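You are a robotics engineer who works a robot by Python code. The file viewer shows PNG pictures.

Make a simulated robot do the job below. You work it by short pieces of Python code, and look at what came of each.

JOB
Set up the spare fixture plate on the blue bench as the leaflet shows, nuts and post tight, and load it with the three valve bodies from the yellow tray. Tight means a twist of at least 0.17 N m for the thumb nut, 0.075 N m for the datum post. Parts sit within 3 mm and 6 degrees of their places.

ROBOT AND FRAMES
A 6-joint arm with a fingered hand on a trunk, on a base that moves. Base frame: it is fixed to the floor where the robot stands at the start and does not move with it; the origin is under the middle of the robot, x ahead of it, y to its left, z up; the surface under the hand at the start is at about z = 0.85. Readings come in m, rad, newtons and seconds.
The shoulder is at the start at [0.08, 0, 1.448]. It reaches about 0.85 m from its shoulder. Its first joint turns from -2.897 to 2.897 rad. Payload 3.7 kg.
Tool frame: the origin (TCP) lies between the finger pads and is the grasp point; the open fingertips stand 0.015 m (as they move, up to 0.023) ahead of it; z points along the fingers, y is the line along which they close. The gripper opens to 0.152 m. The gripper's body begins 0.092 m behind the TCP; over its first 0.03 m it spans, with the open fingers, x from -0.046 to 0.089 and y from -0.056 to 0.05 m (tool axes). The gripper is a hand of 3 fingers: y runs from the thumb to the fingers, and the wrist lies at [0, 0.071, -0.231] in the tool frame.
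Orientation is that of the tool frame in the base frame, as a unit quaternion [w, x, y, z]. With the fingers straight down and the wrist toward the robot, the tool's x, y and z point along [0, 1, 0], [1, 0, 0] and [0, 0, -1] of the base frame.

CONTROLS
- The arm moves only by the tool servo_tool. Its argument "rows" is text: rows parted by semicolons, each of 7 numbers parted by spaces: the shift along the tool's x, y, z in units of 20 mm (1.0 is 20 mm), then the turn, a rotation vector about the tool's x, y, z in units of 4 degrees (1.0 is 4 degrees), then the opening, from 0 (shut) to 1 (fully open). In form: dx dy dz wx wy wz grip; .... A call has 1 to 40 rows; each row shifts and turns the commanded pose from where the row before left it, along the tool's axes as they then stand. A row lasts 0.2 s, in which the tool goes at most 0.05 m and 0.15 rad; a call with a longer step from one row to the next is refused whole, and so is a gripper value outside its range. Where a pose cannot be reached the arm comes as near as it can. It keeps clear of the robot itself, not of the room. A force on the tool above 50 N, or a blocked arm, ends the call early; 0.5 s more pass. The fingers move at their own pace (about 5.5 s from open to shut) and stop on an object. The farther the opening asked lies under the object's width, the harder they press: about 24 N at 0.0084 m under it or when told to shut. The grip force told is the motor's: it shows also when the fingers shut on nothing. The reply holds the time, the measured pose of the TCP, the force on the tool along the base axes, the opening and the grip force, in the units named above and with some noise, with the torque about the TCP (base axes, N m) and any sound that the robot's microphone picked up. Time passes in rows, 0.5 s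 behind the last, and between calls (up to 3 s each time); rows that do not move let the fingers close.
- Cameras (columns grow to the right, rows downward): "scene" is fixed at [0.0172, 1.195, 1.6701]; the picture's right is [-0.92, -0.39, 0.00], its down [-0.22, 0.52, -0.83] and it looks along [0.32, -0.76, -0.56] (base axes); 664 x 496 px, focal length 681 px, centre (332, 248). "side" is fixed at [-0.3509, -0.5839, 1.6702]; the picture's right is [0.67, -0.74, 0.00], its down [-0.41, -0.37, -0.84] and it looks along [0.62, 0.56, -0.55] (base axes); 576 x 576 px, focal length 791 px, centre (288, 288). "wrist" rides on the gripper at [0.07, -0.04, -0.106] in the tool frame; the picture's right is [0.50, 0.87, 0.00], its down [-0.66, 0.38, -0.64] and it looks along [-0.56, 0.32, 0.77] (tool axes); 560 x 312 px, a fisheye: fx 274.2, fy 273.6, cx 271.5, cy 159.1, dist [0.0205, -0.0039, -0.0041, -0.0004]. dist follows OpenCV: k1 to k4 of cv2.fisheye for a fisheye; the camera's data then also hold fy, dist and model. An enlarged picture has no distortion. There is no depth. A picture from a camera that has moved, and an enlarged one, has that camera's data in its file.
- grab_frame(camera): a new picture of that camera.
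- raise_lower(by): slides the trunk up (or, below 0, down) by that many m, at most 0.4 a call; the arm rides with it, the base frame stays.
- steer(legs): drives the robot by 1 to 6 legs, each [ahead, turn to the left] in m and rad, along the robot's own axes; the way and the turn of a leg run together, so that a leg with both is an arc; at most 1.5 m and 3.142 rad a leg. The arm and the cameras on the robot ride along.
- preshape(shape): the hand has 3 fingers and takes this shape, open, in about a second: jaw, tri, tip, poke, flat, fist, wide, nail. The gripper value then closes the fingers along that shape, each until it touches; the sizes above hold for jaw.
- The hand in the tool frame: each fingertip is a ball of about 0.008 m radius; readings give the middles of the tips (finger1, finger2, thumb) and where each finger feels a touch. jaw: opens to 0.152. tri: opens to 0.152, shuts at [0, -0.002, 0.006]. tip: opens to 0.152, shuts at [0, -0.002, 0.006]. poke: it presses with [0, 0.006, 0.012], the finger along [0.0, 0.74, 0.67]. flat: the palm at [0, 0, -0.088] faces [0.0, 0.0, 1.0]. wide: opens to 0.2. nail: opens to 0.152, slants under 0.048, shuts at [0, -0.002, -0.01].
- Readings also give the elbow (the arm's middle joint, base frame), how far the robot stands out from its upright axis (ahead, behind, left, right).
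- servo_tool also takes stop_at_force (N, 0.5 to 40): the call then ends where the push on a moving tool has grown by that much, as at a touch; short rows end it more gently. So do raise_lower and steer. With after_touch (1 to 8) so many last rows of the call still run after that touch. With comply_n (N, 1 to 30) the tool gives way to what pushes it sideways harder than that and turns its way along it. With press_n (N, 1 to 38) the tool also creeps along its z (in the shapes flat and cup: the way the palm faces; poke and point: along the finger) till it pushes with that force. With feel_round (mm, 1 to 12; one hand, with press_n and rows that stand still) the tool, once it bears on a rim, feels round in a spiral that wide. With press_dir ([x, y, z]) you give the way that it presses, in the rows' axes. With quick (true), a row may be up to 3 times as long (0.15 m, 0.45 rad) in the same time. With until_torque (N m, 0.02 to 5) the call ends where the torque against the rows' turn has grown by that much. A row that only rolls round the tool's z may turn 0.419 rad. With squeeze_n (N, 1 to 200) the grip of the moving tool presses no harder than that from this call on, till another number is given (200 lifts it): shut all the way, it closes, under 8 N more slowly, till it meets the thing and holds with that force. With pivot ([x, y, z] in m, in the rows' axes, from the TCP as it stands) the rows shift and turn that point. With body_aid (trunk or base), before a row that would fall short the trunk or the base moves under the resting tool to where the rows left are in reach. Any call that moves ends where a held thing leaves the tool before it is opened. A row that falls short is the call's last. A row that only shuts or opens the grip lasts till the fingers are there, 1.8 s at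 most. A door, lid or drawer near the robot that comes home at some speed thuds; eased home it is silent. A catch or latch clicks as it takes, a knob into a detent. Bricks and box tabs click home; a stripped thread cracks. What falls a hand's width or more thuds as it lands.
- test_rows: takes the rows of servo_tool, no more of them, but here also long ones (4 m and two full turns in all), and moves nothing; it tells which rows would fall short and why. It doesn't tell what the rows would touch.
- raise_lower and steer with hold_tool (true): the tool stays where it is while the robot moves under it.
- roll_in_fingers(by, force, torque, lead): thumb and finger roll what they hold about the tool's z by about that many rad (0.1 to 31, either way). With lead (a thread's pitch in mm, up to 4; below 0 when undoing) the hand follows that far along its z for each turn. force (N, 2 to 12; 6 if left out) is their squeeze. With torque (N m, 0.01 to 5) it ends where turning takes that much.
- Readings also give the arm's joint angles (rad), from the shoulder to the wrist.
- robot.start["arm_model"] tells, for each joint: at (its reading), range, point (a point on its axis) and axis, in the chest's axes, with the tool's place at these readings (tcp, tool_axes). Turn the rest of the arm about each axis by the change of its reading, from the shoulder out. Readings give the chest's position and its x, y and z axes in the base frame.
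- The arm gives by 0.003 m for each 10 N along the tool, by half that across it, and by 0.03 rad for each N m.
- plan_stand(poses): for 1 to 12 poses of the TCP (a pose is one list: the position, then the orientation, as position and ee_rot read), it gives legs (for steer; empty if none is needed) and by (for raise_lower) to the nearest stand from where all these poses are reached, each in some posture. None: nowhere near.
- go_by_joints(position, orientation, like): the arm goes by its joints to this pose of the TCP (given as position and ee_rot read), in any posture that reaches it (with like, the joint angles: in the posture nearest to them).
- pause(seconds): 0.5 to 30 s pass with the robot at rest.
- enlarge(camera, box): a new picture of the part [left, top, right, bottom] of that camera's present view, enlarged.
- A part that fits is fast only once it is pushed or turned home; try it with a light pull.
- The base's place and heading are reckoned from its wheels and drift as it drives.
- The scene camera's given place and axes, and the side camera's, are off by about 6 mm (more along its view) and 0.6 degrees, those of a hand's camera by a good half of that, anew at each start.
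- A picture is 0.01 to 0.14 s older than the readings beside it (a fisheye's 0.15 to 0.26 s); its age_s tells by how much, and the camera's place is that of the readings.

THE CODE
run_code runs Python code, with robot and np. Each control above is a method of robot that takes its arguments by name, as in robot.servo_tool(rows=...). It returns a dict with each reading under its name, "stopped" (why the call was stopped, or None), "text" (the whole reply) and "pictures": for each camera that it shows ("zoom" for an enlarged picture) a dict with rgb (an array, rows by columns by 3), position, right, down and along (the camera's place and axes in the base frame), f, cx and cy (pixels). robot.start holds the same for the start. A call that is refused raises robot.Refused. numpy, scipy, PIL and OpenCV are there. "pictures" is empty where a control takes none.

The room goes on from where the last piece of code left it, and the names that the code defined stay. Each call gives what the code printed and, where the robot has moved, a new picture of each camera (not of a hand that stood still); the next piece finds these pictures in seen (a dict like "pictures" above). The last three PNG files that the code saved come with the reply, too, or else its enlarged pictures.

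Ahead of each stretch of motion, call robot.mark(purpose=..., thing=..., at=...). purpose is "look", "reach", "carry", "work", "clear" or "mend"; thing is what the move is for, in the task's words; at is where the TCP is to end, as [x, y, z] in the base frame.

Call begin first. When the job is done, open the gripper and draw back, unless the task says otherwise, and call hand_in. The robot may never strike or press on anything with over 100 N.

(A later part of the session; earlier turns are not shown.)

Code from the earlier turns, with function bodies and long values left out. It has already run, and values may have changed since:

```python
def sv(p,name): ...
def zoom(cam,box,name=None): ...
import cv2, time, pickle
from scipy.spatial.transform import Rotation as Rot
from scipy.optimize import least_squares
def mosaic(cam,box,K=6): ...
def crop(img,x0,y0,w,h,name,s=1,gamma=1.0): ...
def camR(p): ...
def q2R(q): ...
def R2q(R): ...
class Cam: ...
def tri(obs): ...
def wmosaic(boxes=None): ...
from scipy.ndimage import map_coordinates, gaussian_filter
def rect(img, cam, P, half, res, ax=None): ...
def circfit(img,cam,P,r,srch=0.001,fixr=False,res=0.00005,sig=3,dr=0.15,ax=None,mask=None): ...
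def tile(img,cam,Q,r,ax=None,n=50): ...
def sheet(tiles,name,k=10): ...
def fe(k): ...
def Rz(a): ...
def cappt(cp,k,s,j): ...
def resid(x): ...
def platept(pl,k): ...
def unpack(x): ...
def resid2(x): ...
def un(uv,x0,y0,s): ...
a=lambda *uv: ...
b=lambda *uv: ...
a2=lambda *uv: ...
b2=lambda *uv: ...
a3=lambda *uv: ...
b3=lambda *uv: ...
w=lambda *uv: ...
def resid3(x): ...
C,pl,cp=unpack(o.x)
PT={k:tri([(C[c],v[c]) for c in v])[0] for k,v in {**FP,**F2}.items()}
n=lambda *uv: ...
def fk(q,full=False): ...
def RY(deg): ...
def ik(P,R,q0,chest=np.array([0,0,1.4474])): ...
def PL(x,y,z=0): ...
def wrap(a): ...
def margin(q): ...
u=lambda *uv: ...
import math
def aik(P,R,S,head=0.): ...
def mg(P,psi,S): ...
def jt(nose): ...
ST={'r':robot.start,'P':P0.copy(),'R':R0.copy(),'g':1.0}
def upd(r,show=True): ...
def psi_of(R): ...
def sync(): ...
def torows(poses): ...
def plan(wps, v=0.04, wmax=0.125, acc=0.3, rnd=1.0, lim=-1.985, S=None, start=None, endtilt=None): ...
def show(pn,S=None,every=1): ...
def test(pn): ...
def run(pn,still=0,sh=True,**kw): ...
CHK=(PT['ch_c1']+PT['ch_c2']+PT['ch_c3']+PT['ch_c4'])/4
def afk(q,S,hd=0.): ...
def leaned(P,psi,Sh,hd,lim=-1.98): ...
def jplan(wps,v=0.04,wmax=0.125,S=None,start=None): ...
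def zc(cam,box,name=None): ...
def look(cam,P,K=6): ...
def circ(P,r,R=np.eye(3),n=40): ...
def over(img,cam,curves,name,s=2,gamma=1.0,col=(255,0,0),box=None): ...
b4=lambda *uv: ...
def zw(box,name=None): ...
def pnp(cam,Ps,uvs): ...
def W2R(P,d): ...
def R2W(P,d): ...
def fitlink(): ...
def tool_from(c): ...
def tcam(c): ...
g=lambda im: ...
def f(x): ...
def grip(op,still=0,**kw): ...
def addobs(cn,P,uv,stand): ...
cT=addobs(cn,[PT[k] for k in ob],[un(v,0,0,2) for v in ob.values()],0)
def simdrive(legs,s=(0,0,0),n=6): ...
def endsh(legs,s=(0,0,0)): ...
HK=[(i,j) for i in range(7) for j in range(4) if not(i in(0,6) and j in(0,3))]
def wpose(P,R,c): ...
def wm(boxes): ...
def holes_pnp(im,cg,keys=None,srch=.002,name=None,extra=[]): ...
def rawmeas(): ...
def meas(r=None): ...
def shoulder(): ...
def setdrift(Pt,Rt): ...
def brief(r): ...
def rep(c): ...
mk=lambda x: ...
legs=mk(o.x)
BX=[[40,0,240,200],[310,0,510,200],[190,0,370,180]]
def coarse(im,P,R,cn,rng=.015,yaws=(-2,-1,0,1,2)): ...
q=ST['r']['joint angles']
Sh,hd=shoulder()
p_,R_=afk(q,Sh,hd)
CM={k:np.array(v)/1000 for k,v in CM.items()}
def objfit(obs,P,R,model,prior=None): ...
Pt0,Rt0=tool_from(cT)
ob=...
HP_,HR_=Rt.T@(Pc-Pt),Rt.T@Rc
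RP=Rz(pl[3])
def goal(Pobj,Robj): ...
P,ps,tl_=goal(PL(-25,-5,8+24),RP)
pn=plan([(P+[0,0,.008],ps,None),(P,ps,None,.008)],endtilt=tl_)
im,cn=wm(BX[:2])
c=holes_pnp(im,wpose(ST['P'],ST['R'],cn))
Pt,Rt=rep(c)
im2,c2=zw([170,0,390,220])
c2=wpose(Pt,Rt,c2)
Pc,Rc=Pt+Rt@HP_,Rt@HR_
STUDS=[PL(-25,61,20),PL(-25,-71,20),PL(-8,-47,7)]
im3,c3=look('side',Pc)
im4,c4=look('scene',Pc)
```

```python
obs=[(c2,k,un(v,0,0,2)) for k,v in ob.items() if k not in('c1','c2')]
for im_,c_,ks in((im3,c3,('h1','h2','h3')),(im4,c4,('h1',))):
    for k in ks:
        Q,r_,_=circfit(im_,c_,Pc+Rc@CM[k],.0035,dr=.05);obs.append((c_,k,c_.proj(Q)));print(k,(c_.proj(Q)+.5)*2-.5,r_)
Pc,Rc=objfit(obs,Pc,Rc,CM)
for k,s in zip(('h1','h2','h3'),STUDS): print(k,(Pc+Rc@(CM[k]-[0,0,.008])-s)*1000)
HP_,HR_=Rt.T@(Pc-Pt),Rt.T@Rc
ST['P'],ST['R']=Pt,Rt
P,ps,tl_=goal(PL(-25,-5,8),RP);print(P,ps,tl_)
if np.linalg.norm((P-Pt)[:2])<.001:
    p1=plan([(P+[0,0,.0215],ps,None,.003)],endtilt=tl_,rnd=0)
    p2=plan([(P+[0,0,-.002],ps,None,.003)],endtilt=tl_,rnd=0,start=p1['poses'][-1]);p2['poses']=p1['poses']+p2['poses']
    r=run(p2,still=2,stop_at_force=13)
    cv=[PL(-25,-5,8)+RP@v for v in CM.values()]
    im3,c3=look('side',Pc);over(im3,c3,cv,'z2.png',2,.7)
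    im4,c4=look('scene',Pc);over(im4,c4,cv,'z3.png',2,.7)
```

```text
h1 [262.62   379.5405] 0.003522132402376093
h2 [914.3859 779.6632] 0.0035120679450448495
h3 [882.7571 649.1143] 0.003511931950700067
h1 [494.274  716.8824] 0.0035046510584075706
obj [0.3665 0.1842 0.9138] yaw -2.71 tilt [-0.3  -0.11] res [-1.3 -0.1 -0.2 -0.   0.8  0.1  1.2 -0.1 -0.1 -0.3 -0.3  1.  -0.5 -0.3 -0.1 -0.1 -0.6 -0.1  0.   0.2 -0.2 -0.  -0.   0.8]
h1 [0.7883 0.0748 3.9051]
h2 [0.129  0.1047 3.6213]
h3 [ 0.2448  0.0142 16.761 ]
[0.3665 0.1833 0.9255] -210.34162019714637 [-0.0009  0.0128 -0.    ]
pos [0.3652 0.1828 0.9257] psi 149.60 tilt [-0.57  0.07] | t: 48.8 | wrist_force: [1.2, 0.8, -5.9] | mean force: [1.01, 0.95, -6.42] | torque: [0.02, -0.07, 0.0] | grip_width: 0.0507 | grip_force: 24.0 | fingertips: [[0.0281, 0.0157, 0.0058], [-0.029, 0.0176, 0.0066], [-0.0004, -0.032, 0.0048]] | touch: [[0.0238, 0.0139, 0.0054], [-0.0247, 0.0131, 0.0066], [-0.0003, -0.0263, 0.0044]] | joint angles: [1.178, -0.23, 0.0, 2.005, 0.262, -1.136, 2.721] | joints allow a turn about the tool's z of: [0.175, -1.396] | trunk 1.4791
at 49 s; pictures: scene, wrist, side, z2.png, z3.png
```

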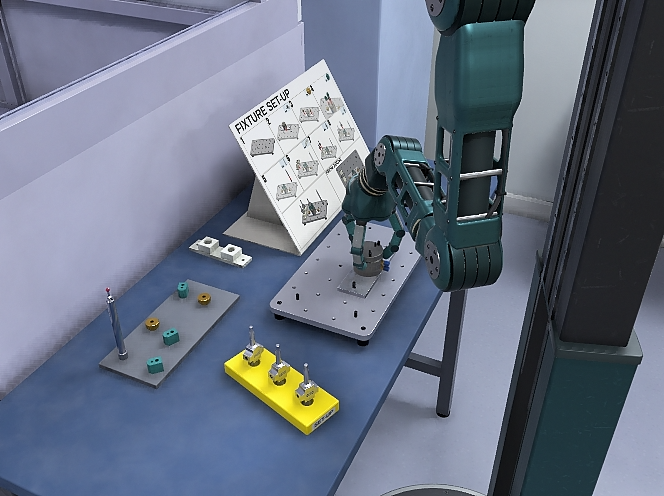

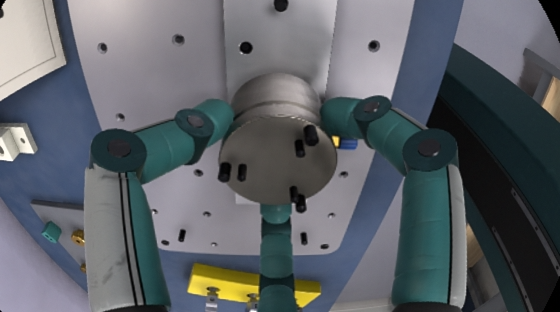

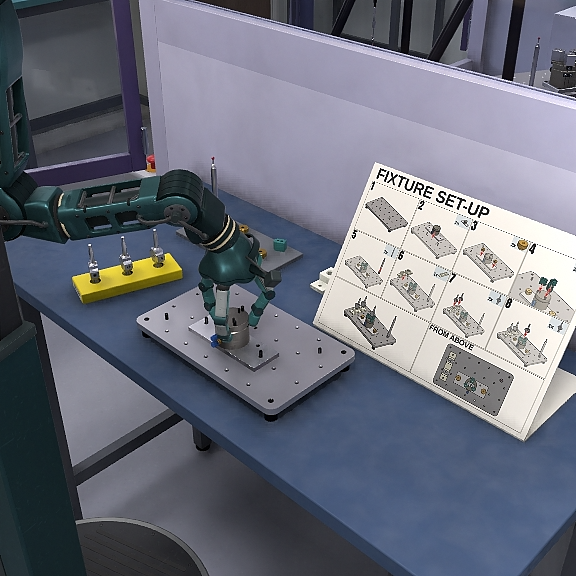

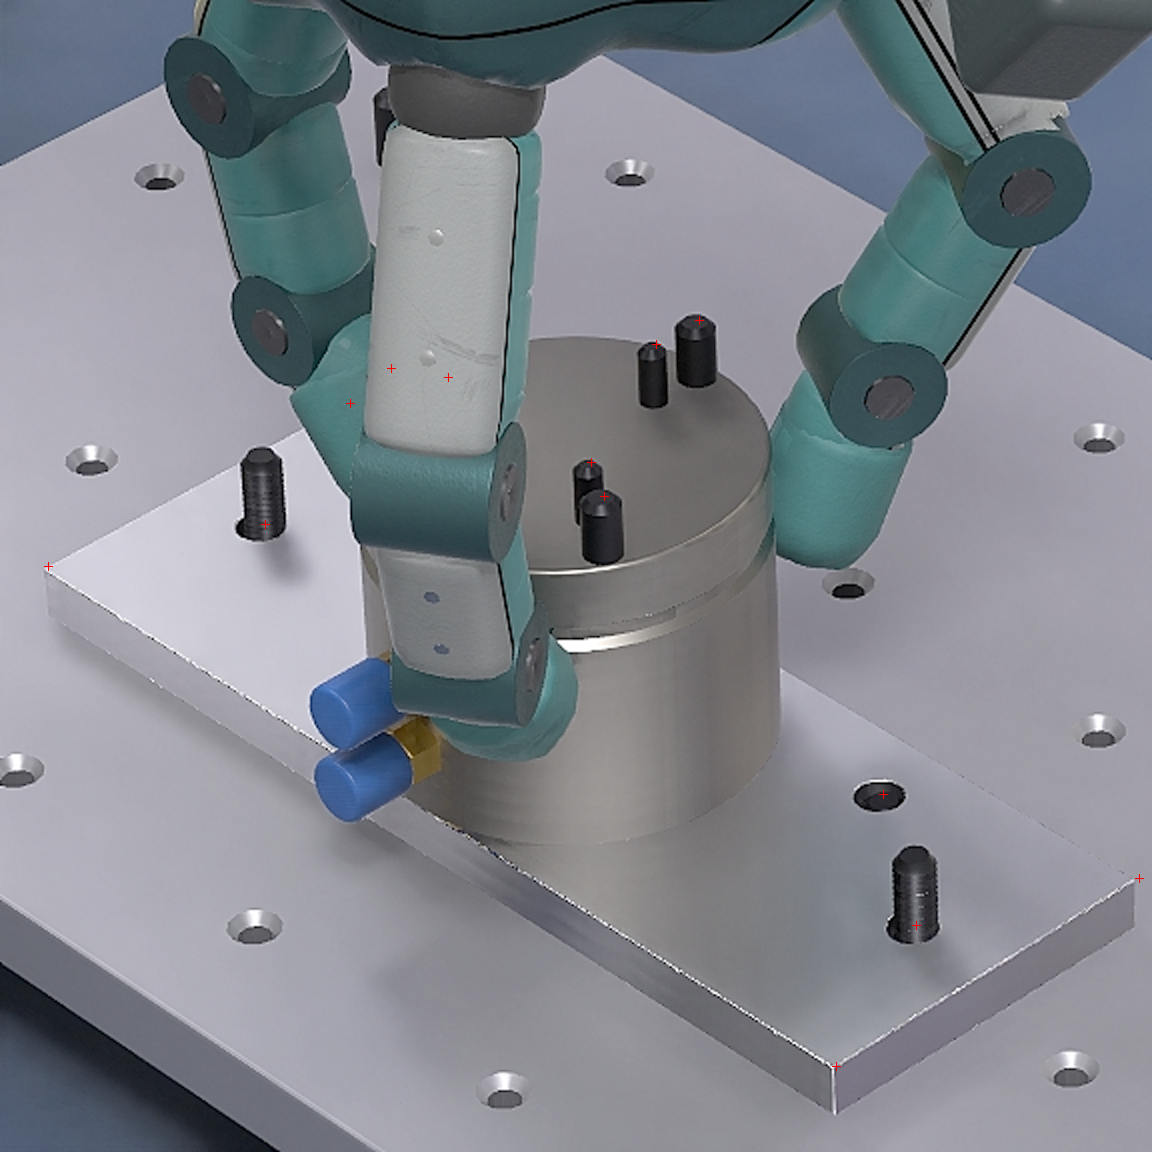

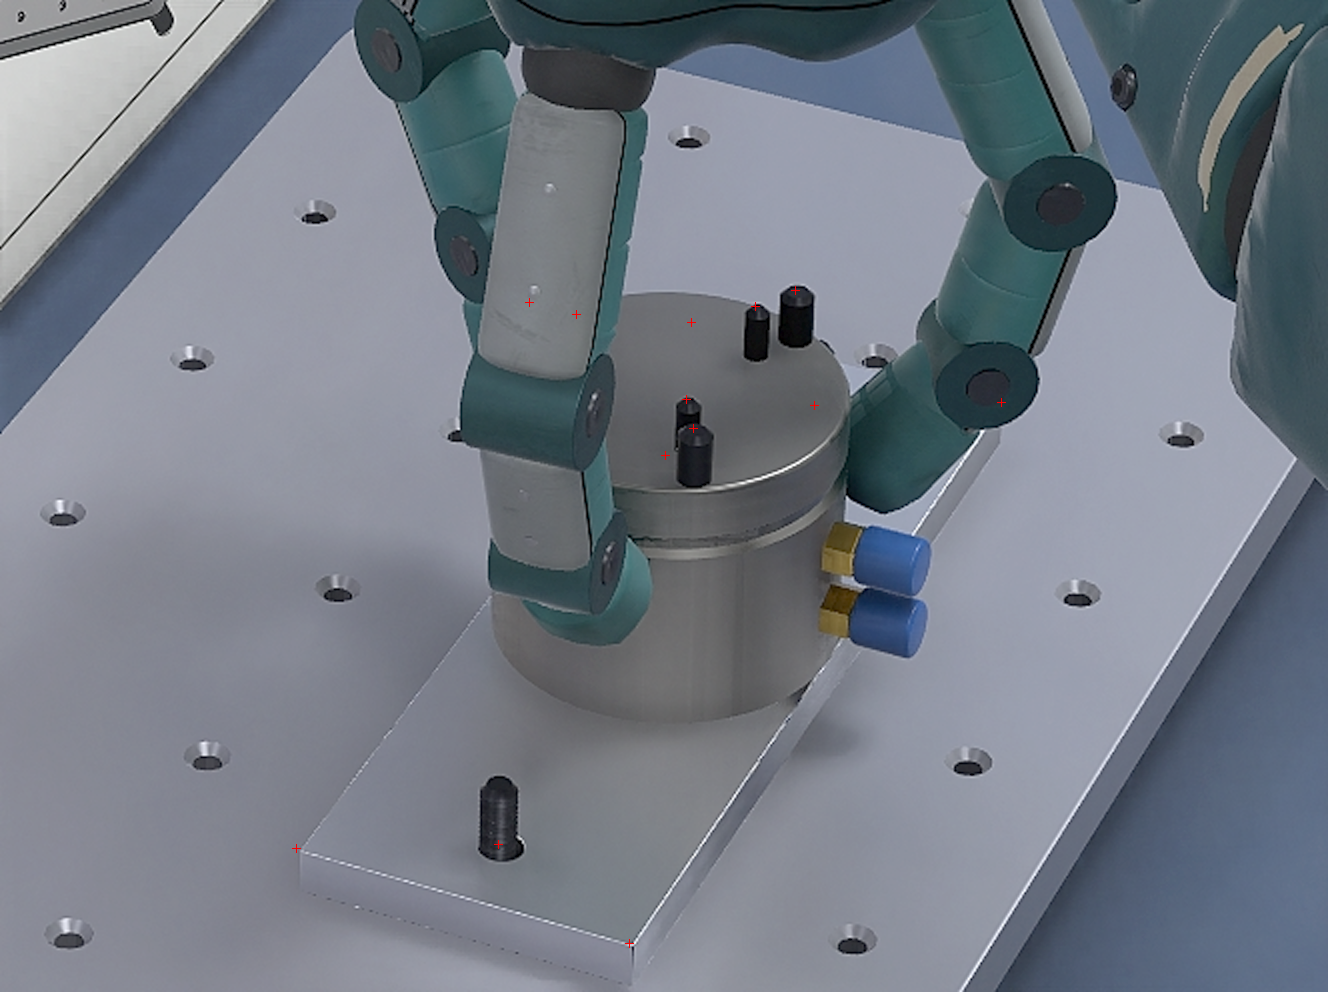

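```python
def L(P): return [round(float(v),4) for v in P]
robot.mark(purpose='clear',thing='chuck',at=L(ST['P']))
r=grip(0.066)
N1=PT['nut1'].copy()
robot.mark(purpose='reach',thing='thumb nut',at=L([*N1[:2],.877]))
pn=plan([([*ST['P'][:2],.968],None,.066,.015),([.44,.235,.972],-192,.056),([*N1[:2],.915],-148,.038),([*N1[:2],.897],-148,.038,.012)]);show(pn,every=2)
r=run(pn,still=2)
JM={'big':[0,0,0],'small':[8,0,0],'bl':[-8,8,0],'br':[-8,-8,0],'fl':[12,8,0],'fr':[12,-8,0],'bl0':[-8,8,-20],'br0':[-8,-8,-20],'fl0':[12,8,-20],'fr0':[12,-8,-20]}
JM={k:np.array(v)/1000. for k,v in JM.items()}
def jawcv(P,R): 
    g=lambda *k:np.array([P+R@JM[i] for i in k])
    return [g('bl','br','fr','fl','bl'),g('bl0','br0','fr0','fl0','bl0'),g('bl','bl0'),g('br','br0'),g('fl','fl0'),g('fr','fr0'),circ(P,.00313,R),circ(P+R@JM['small'],.00234,R)]
JP={}
for j in '123':
    d=PT['j%ssmall'%j]-PT['j%sbig'%j];JP[j]=(PT['j%sbig'%j].copy(),Rz(math.atan2(d[1],d[0])));print(j,np.degrees(math.atan2(d[1],d[0])))
def nutcv(P,R=np.eye(3)): return [circ(P,.0033,R),circ(P-R[:,2]*.0008,.012,R),circ(P-R[:,2]*.01,.012,R),circ(P-R[:,2]*.015,.008,R)]
im2,c2=zw([170,0,390,220]);c2=wpose(ST['P'],ST['R'],c2)
over(im2,c2,nutcv(N1)+jawcv(*JP['1']),'z1.png',2,.7)
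Q,r_,_=circfit(im2,c2,N1,.0033,srch=.003,res=.0001,sig=2,dr=.04);print((Q-N1)*1000,r_)
```

```text
pos [0.3652 0.1829 0.9254] psi 149.60 tilt [-0.67  0.01] | t: 50.0 | wrist_force: [-0.2, 0.3, -0.1] | mean force: [0.49, 0.29, -1.02] | torque: [-0.02, 0.02, -0.01] | grip_width: 0.0669 | grip_force: 0.0 | fingertips: [[0.0364, 0.0207, 0.0061], [-0.0361, 0.0209, 0.0059], [-0.0002, -0.0414, 0.0058]] | joint angles: [1.178, -0.232, 0.0, 2.004, 0.264, -1.131, 2.719] | joints allow a turn about the tool's z of: [0.175, -1.396] | trunk 1.4786
0 [0.3665 0.1833 0.9255] psi 150 tilt 0.0 g 0.066 w 0.00 (array([ 1.17, -0.23,  0.  ,  2.  ,  0.26, -1.13,  2.73]), 0.22)
2 [0.3665 0.1833 0.9517] psi 150 tilt 0.0 g 0.066 w 0.00 (array([ 1.18, -0.22,  0.  ,  2.09,  0.26, -1.23,  2.75]), 0.22)
4 [0.3893 0.1993 0.9692] psi 155 tilt 0.0 g 0.063 w 0.09 (array([ 1.08, -0.2 ,  0.  ,  2.14,  0.26, -1.29,  2.76]), 0.22)
6 [0.4435 0.2376 0.97  ] psi 169 tilt 0.0 g 0.056 w 0.12 (array([ 0.87, -0.13,  0.  ,  2.08,  0.27, -1.31,  2.74]), 0.25)
8 [0.4993 0.2777 0.9535] psi -178 tilt 0.0 g 0.050 w 0.12 (array([ 0.69, -0.04,  0.  ,  1.92,  0.31, -1.26,  2.67]), 0.28)
10 [0.5552 0.3179 0.936 ] psi -164 tilt 0.0 g 0.045 w 0.12 (array([ 0.55,  0.09,  0.  ,  1.71,  0.38, -1.21,  2.55]), 0.33)
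12 [0.6105 0.3577 0.9185] psi -151 tilt 0.0 g 0.039 w 0.11 (array([ 0.44,  0.25,  0.  ,  1.43,  0.47, -1.15,  2.37]), 0.38)
14 [0.6224 0.3663 0.8987] psi -148 tilt 0.0 g 0.038 w 0.00 (array([ 0.42,  0.3 ,  0.  ,  1.28,  0.5 , -1.07,  2.29]), 0.39)
15 [0.6224 0.3663 0.897 ] psi -148 tilt 0.0 g 0.038 w 0.00 (array([ 0.42,  0.3 ,  0.  ,  1.28,  0.51, -1.07,  2.29]), 0.39)
pos [0.6216 0.3647 0.8992] psi -148.05 tilt [-0.16 -0.04] | t: 53.7 | wrist_force: [0.9, 1.5, -0.3] | mean force: [0.33, -0.13, -0.05] | torque: [0.01, 0.0, -0.02] | grip_width: 0.0388 | grip_force: 0.0 | fingertips: [[0.0227, 0.0138, 0.0056], [-0.0232, 0.0129, 0.0065], [0.0008, -0.0266, 0.0056]] | joint angles: [0.426, 0.293, 0.0, 1.29, 0.503, -1.079, 2.295] | joints allow a turn about the tool's z of: [0.524, -1.571] | trunk 1.4786
1 113.49493144979289
2 62.0712557164896
3 44.09597048618495
[ 1.5107 -0.786   0.    ] 0.003243906938387139
at 54 s; pictures: scene, wrist, side, z1.png
```

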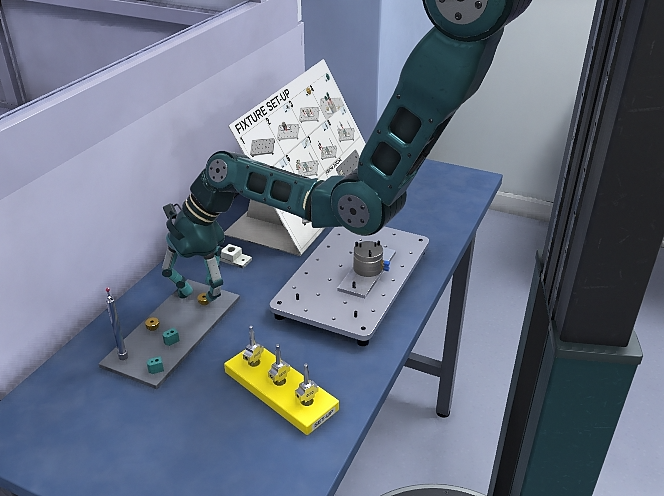

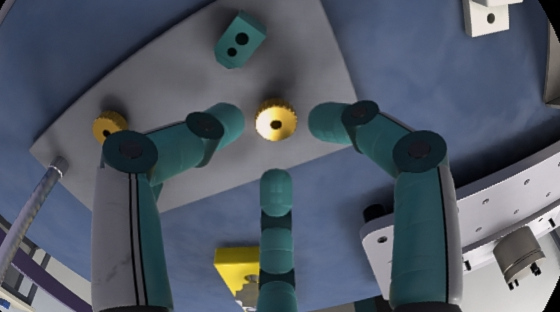

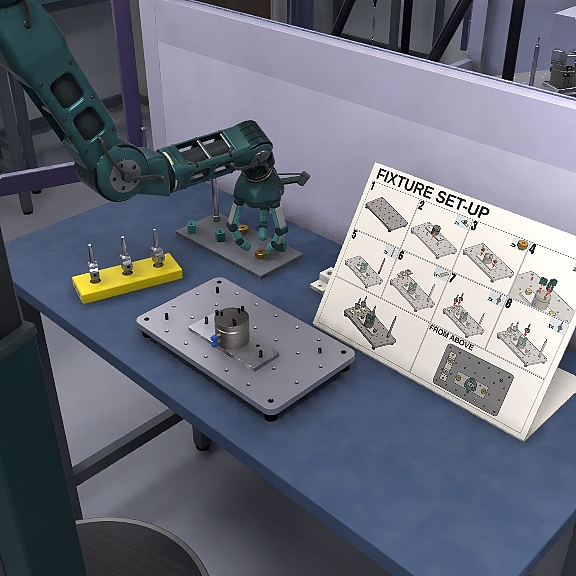

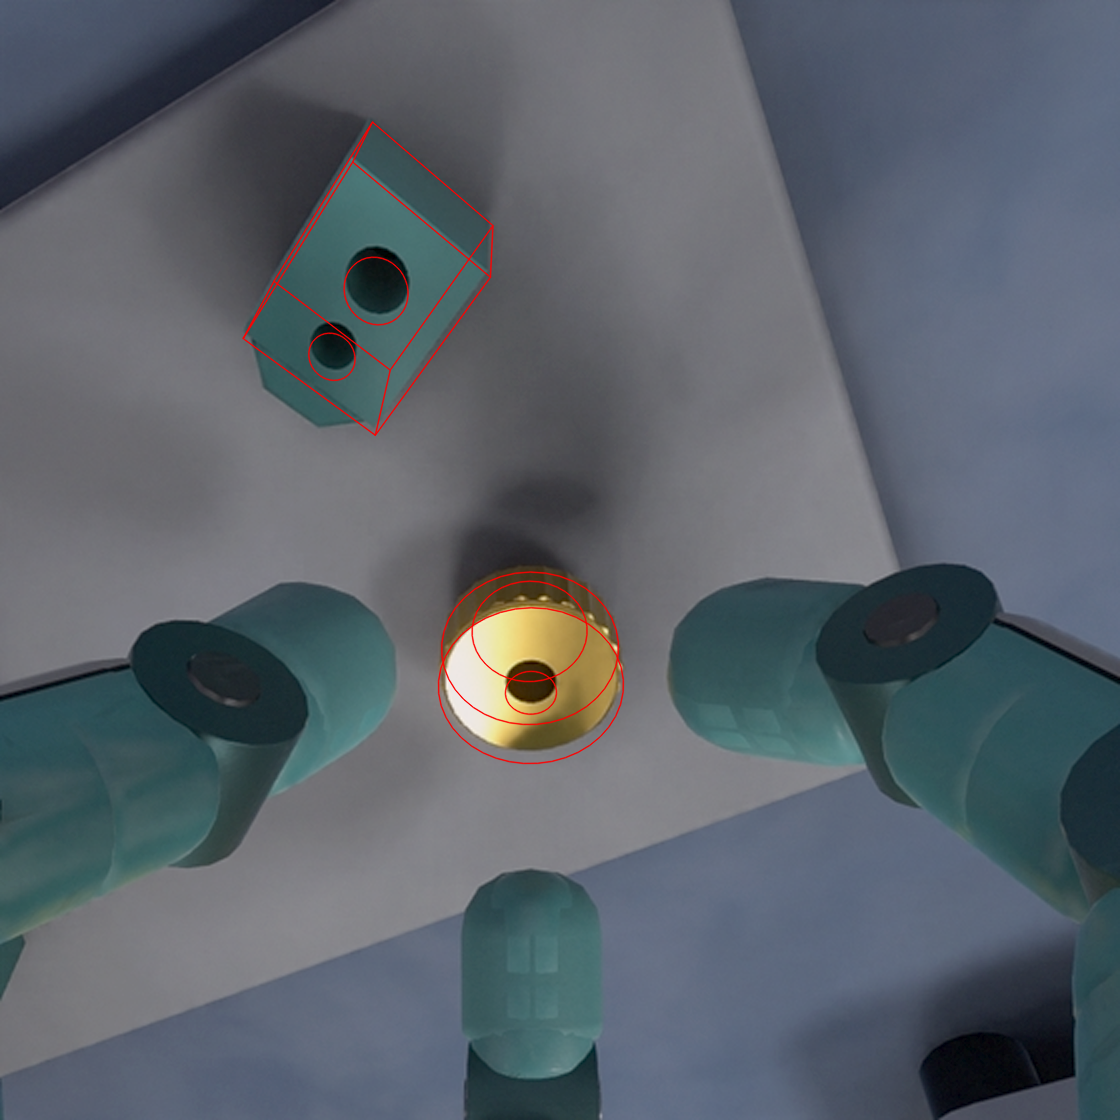

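```python
def locate(feats,boxes=([170,0,390,220],),srch=.003,name=None,setit=True):
    Pm,Rm=meas();obs=[];tl=[]
    for b_ in boxes:
        im,cn=zw(b_);c=wpose(Pm,Rm,cn)
        for P,r_ in feats:
            u_=c.proj(P)
            if not(15<u_[0]<545 and 15<u_[1]<545): continue
            Q,_,s_=circfit(im,c,P,r_,srch=srch,res=.0001,sig=2,dr=.03);Q,rr,s_=circfit(im,c,Q,r_,srch=.0003,dr=.03)
            tl.append(tile(im,c,Q,rr))
            if abs(rr/r_-1)<.07 and s_>1.2: obs.append((cn,P,c.proj(Q)))
    def f(x):
        R=Rot.from_rotvec(x[3:]).as_matrix()@Rm
        return np.r_[np.concatenate([(wpose(Pm+x[:3],R,cn).proj(P)-uv)/.4 for cn,P,uv in obs]),x[:3]/[.0015,.0015,.0007],x[3:]/.002]
    o=least_squares(f,np.zeros(6),x_scale=.001,loss='soft_l1');print(len(obs),'feats res',np.round(o.fun,1))
    Pt,Rt=rep(wpose(Pm+o.x[:3],Rot.from_rotvec(o.x[3:]).as_matrix()@Rm,cn))
    if name: sheet(tl,name)
    if setit: ST['P'],ST['R']=Pt,Rt
    return Pt,Rt
def jf(j): return [(PT['j%sbig'%j],.00313),(PT['j%ssmall'%j],.00234)]
Pt,Rt=locate([(N1,.0033)]+jf('1'))
if np.linalg.norm((Pt-N1)[:2])<.003:
    r=run(plan([([*N1[:2],.877],-148,.033)],v=.008))
    r=grip(0.0,still=2,squeeze_n=10)
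    Pt,Rt=locate(jf('1'))
    im2,c2=zw([210,70,340,200]);c2=wpose(Pt,Rt,c2)
    Q,r_,_=circfit(im2,c2,N1,.0033,srch=.002,dr=.04);print((Q-N1)*1000,r_,'in tool',Rt.T@(Q-Pt))
    over(im2,c2,nutcv(Q),'z1.png',2,.7)
    im3,c3=look('side',N1);over(im3,c3,nutcv(Q),'z2.png',2,.7)
```

```text
3 feats res [ 0.1 -0.4  0.1 -0.1 -0.2  0.3  0.3  1.2 -0.5  0.  -0.1  0.2]
TRUE [0.622  0.3666 0.8989] psi -148.02 tilt [-0.14 -0.04] true-read [ 0.42  1.84 -0.32] 0.02 true-cmd [-0.4   0.3   1.88] -0.02
pos [0.6239 0.3659 0.8759] psi -148.20 tilt [0.27 0.24] | t: 55.1 | wrist_force: [-0.2, 0.1, -0.5] | torque: [0.01, -0.02, -0.03] | grip_width: 0.0348 | grip_force: 0.1 | fingertips: [[0.0213, 0.0123, 0.0059], [-0.0207, 0.0129, 0.0065], [-0.0008, -0.0243, 0.0059]] | joint angles: [0.428, 0.302, 0.0, 1.189, 0.538, -0.993, 2.234] | joints allow a turn about the tool's z of: [0.524, -1.222] | trunk 1.4786
pos [0.6238 0.366  0.8758] psi -148.20 tilt [0.27 0.24] | t: 56.7 | wrist_force: [-0.6, 0.4, 0.1] | mean force: [-0.12, 0.13, -0.08] | torque: [0.04, 0.01, 0.0] | grip_width: 0.0205 | grip_force: 10.1 | fingertips: [[0.0154, 0.0089, 0.005], [-0.0153, 0.0092, 0.0056], [-0.0002, -0.0161, 0.0068]] | touch: [[0.011, 0.0066, 0.005], [-0.0106, 0.0064, 0.0061], [0.0015, -0.011, 0.0053]] | joint angles: [0.428, 0.302, 0.0, 1.189, 0.538, -0.993, 2.234] | joints allow a turn about the tool's z of: [0.524, -1.222] | trunk 1.4785
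2 feats res [ 0.2 -0.3 -0.2  0.4 -0.9  0.6  0.5  0.  -0.1  0. ]
TRUE [0.6225 0.3668 0.8761] psi -148.20 tilt [0.27 0.25] true-read [-1.28  0.83  0.35] 0.01 true-cmd [ 0.1   0.5  -0.85] -0.20
[-0.4695 -0.35    0.    ] 0.003332431789411126 in tool [0.0004 0.0009 0.0011]
at 57 s; pictures: scene, wrist, side, z1.png, z2.png
```

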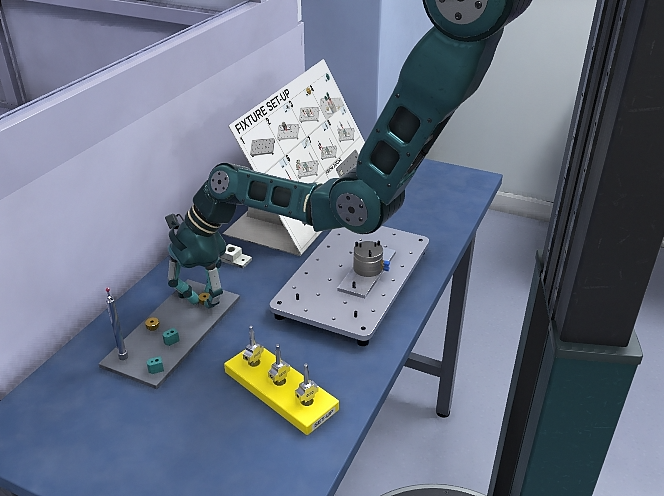

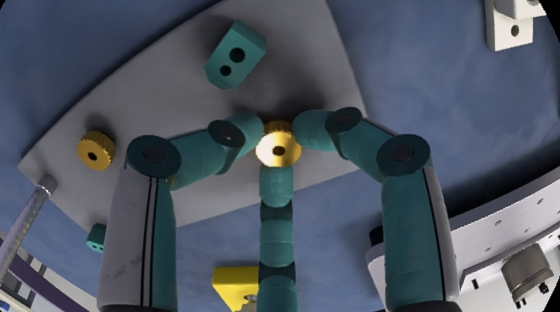

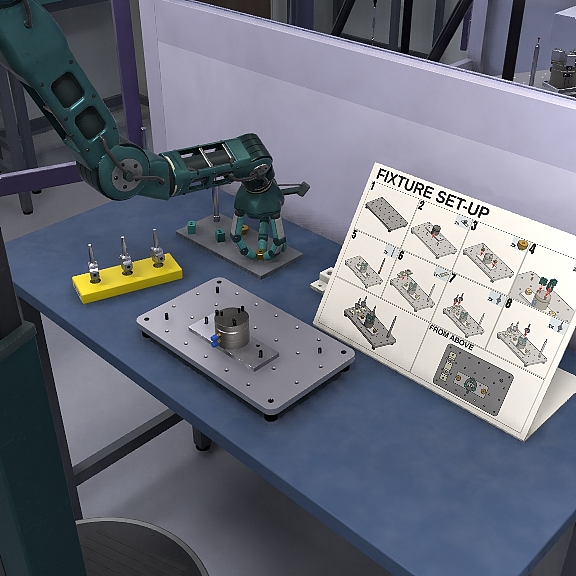

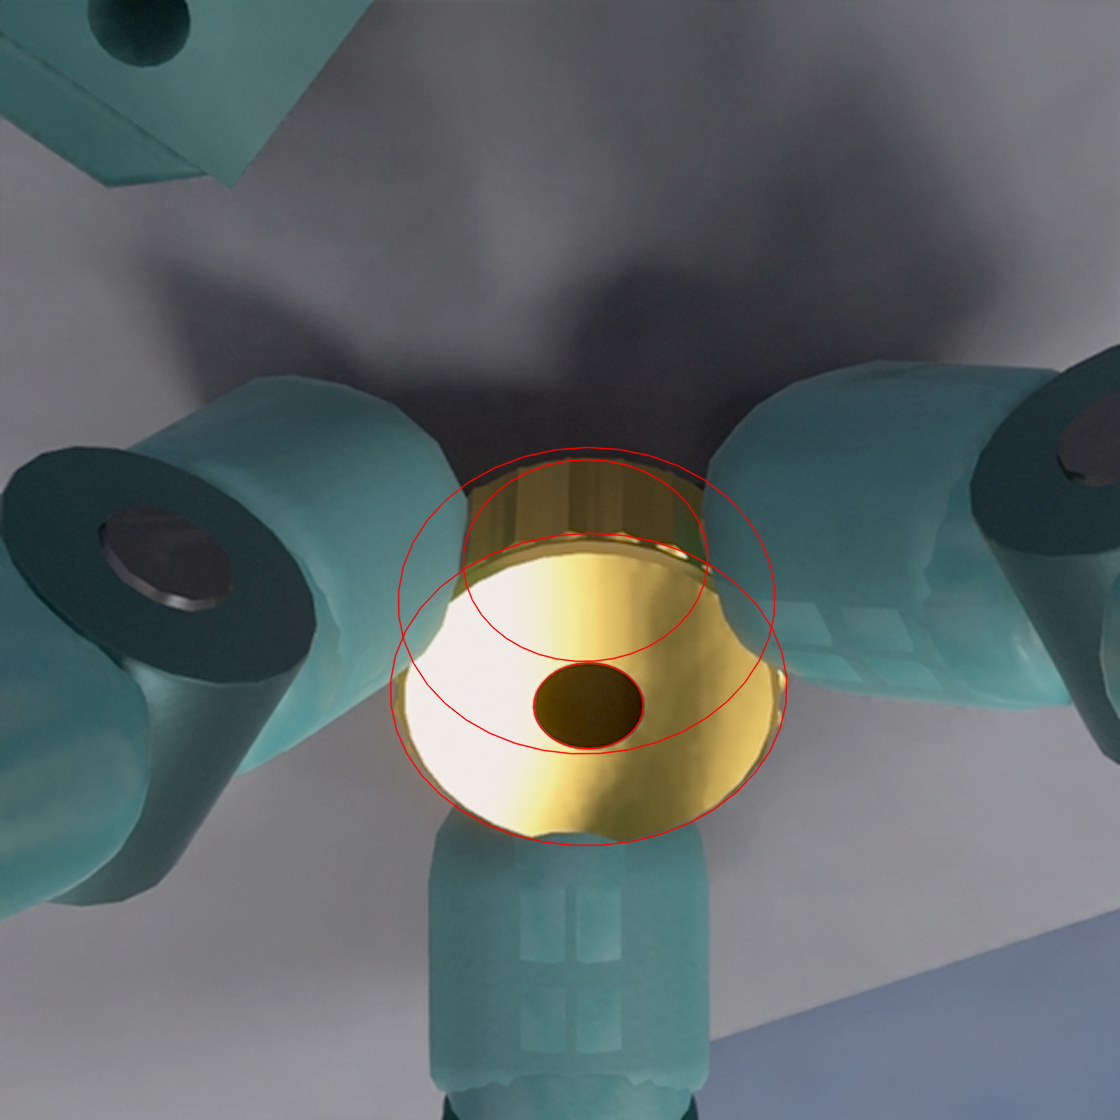

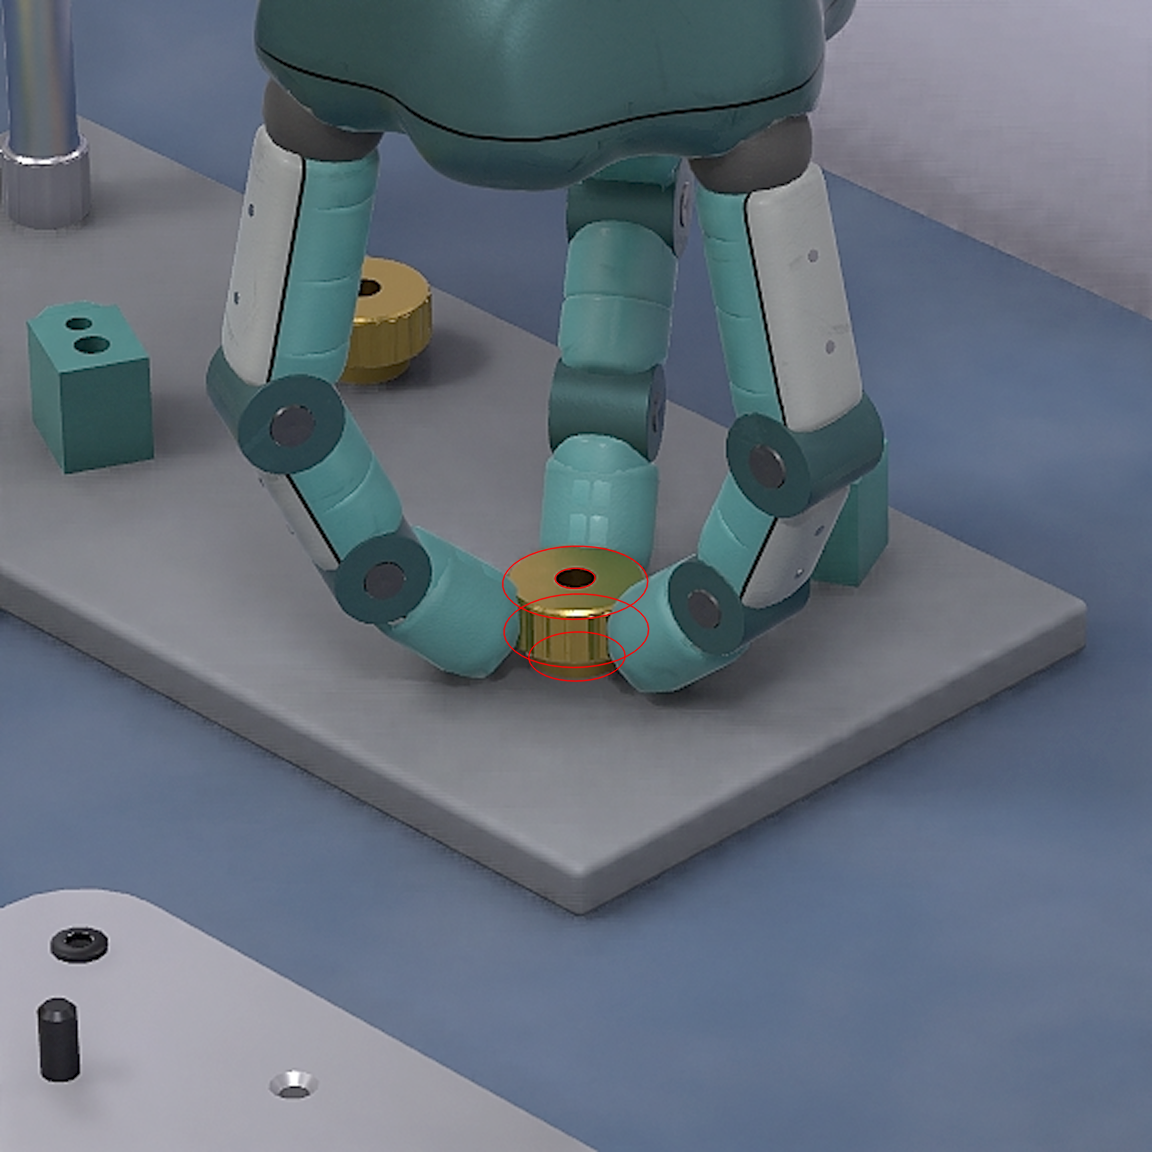

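```python
NH=Rt.T@(Q-Pt)
SR=PL(-25,-71,20);SL=PL(-25,61,20)
ps=-152.4;P=SR+[0,0,.015+.003]-RY(ps)@NH
robot.mark(purpose='carry',thing='thumb nut',at=L(P-[0,0,.005]))
pn=plan([(ST['P']+[0,0,.025],None,None,.012),([.57,.30,.945],-149,None),([.44,.125,.95],ps,None),(P+[0,0,.012],ps,None,.03),(P,ps,None,.008)])
r=run(pn,still=2)
im,cn=wm(BX);c=holes_pnp(im,wpose(*meas(),cn));Pt,Rt=rep(c)
def nutcheck(S_):
    global Q,im2,c2,im3,c3
    Q=Pt+Rt@NH
    im2,c2=zw([210,70,340,200]);c2=wpose(Pt,Rt,c2);Q1,r_,_=circfit(im2,c2,Q,.0033,srch=.002,dr=.04)
    im3,c3=look('side',Q);Q2,r2,_=circfit(im3,c3,Q,.0033,srch=.002,dr=.04)
    Q,e=tri([(c2,c2.proj(Q1)),(c3,c3.proj(Q2))]);print('nut-stud',(Q1-S_)*1000,(Q2-S_)*1000,(Q-S_)*1000,e,r_,r2)
    over(im2,c2,nutcv(Q)+[circ(S_,.002)],'z1.png',1.5,.7);over(im3,c3,nutcv(Q)+[circ(S_,.002)],'z2.png',3,.7,box=(130,130,450,450))
nutcheck(SR)
```

```text
pos [0.3655 0.1171 0.9233] psi -151.90 tilt [-0.16 -0.04] | t: 61.0 | wrist_force: [0.4, -0.1, 0.6] | mean force: [-0.03, 0.01, -0.5] | torque: [0.0, 0.01, -0.01] | grip_width: 0.0209 | grip_force: 10.0 | fingertips: [[0.0154, 0.0089, 0.005], [-0.0146, 0.0089, 0.005], [0.0, -0.0174, 0.0059]] | touch: [[0.0117, 0.0058, 0.0048], [-0.0091, 0.0038, 0.0053], [0.0014, -0.0109, 0.0063]] | joint angles: [1.435, 0.105, 0.0, 1.639, 0.707, -1.763, 1.613] | joints allow a turn about the tool's z of: [1.222, -0.349] | trunk 1.4786
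holes 12 of 12 rms 0.11
TRUE [0.3649 0.1178 0.9223] psi -151.98 tilt [-0.17 -0.15] true-read [-0.6   0.68 -0.99] -0.07 true-cmd [ 0.95 -1.29  1.17] 0.42
nut-stud [ 0.9469 -1.415  19.1746] [ 0.9556 -1.4114 19.1746] [ 0.9504 -1.4168 19.18  ] [array([-0.,  0.]), array([0., 0.])] 0.0034030986719754907 0.0032903710847730283
at 61 s; pictures: scene, wrist, side, z1.png, z2.png
```

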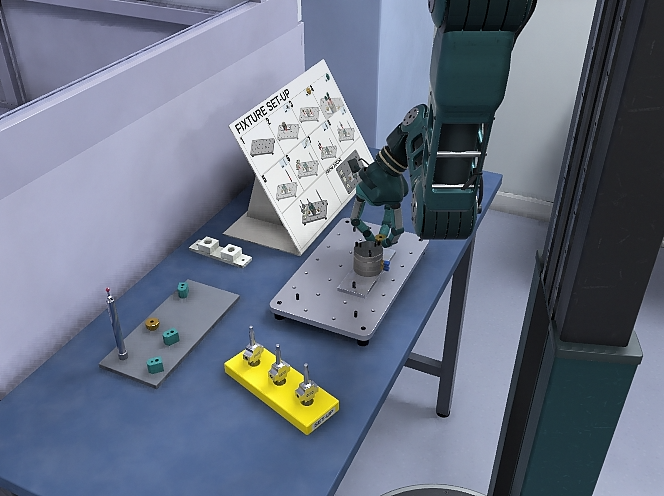

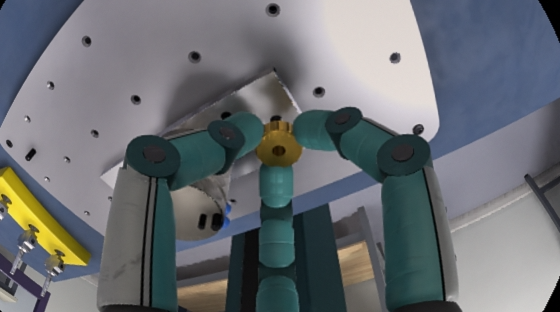

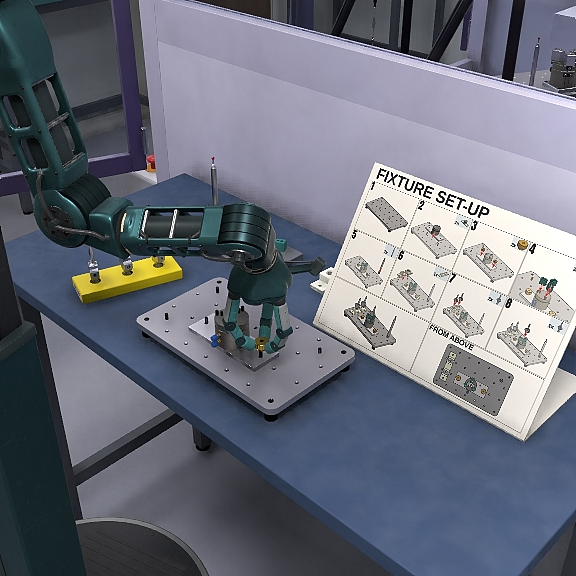

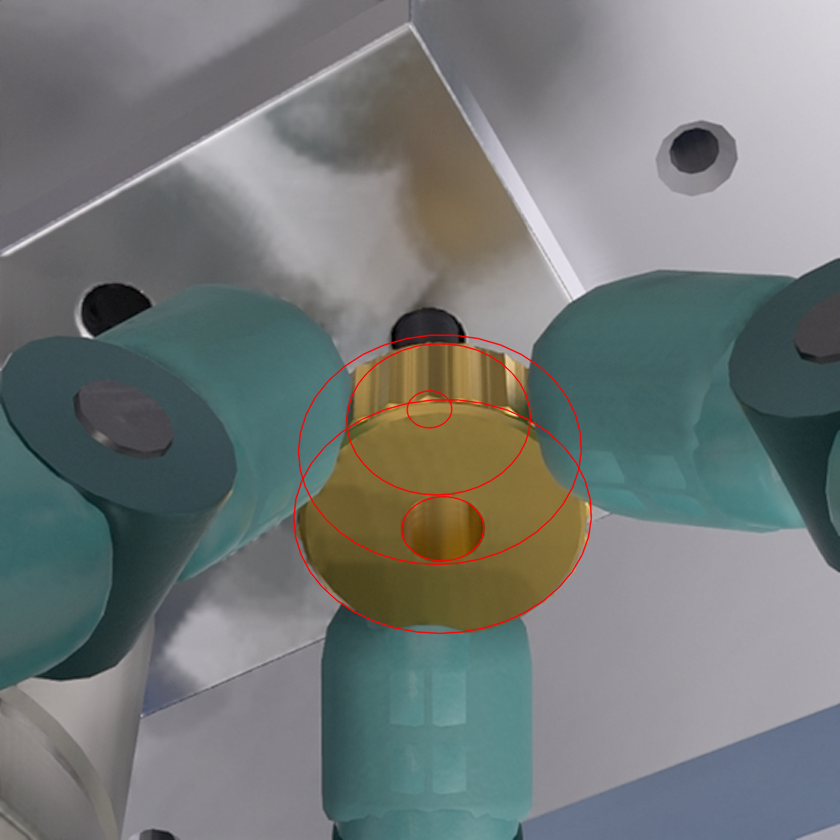

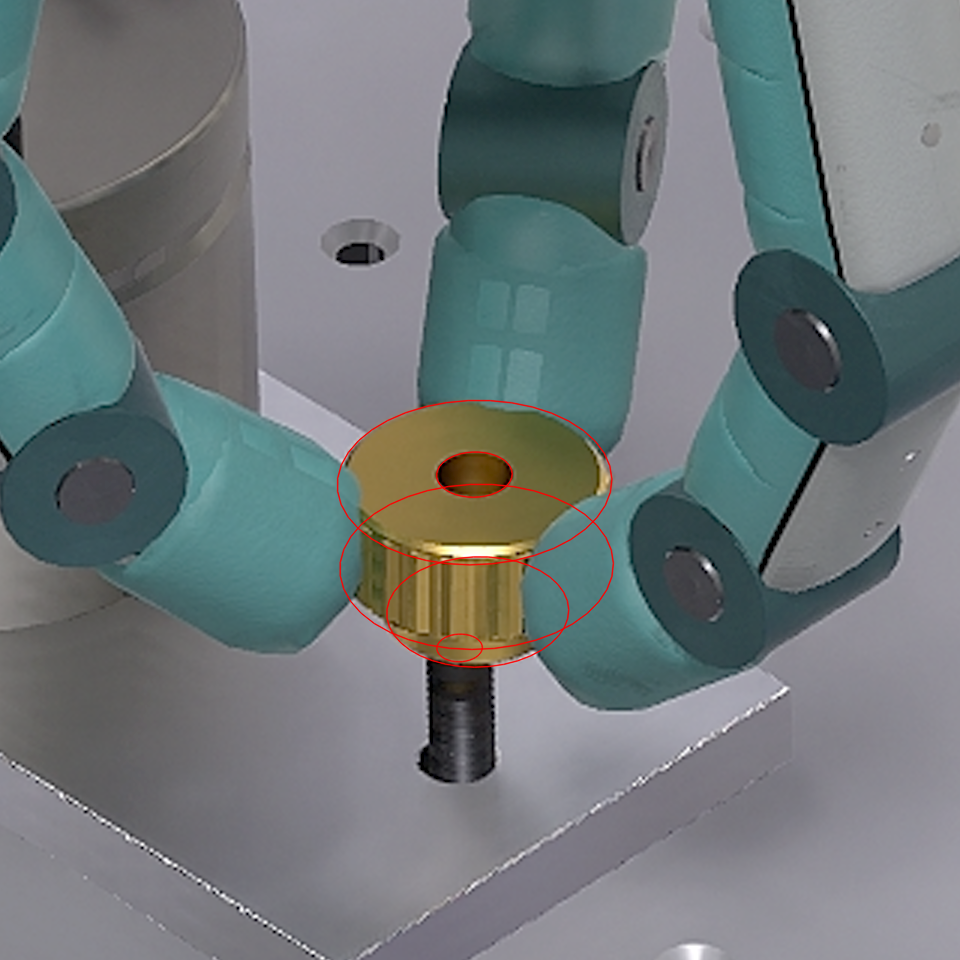

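```python
def rel(steps,op=None):
    # steps: (dx,dy,dz [mm], rows[, dpsi deg])
    P,R,g=ST['P'].copy(),ST['R'].copy(),ST['g'] if op is None else op/.152;poses=[];ps=ST['psi']
    for s in steps:
        n=s[3];dp=s[4] if len(s)>4 else 0
        for i in range(n): P=P+np.array(s[:3])/1000/n;R=Rz(np.radians(dp)/n)@R;poses.append((P,R,g))
        ps+=dp
    return {'poses':poses,'psi':ps,'tl':[0]*len(poses)}
e=(SR-Q)*1000
r=run(rel([(e[0],e[1],-2,2),(0,0,-8,8)]),still=2,stop_at_force=3)
im,cn=wm(BX);c=holes_pnp(im,wpose(*meas(),cn));Pt,Rt=rep(c);nutcheck(SR)
```

```text
pos [0.3641 0.1179 0.9142] psi -151.90 tilt [-0.16 -0.04] | t: 63.9 | wrist_force: [0.0, -0.3, -0.6] | mean force: [0.26, 0.21, -0.7] | torque: [0.01, -0.01, 0.01] | grip_width: 0.0209 | grip_force: 10.2 | fingertips: [[0.0154, 0.0089, 0.005], [-0.0146, 0.0089, 0.005], [0.0, -0.0174, 0.0059]] | touch: [[0.0114, 0.0065, 0.0054], [-0.0109, 0.005, 0.005], [0.0005, -0.0108, 0.0058]] | joint angles: [1.436, 0.101, 0.0, 1.609, 0.703, -1.738, 1.588] | joints allow a turn about the tool's z of: [1.222, -0.524] | trunk 1.4786
holes 10 of 10 rms 0.09
TRUE [0.364  0.1188 0.9129] psi -151.98 tilt [-0.15 -0.14] true-read [-0.09  0.93 -1.3 ] -0.08 true-cmd [ 1.01 -1.65  1.75] 0.42
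nut-stud [-0.1501 -0.0737  9.7582] [ 0.0394 -0.0528  9.7582] [-0.0623 -0.1346  9.8694] [array([ 0.1, -0.1]), array([-0., -0.])] 0.003359721965186627 0.0032661863830886675
at 64 s; pictures: scene, wrist, side, z1.png, z2.png
```

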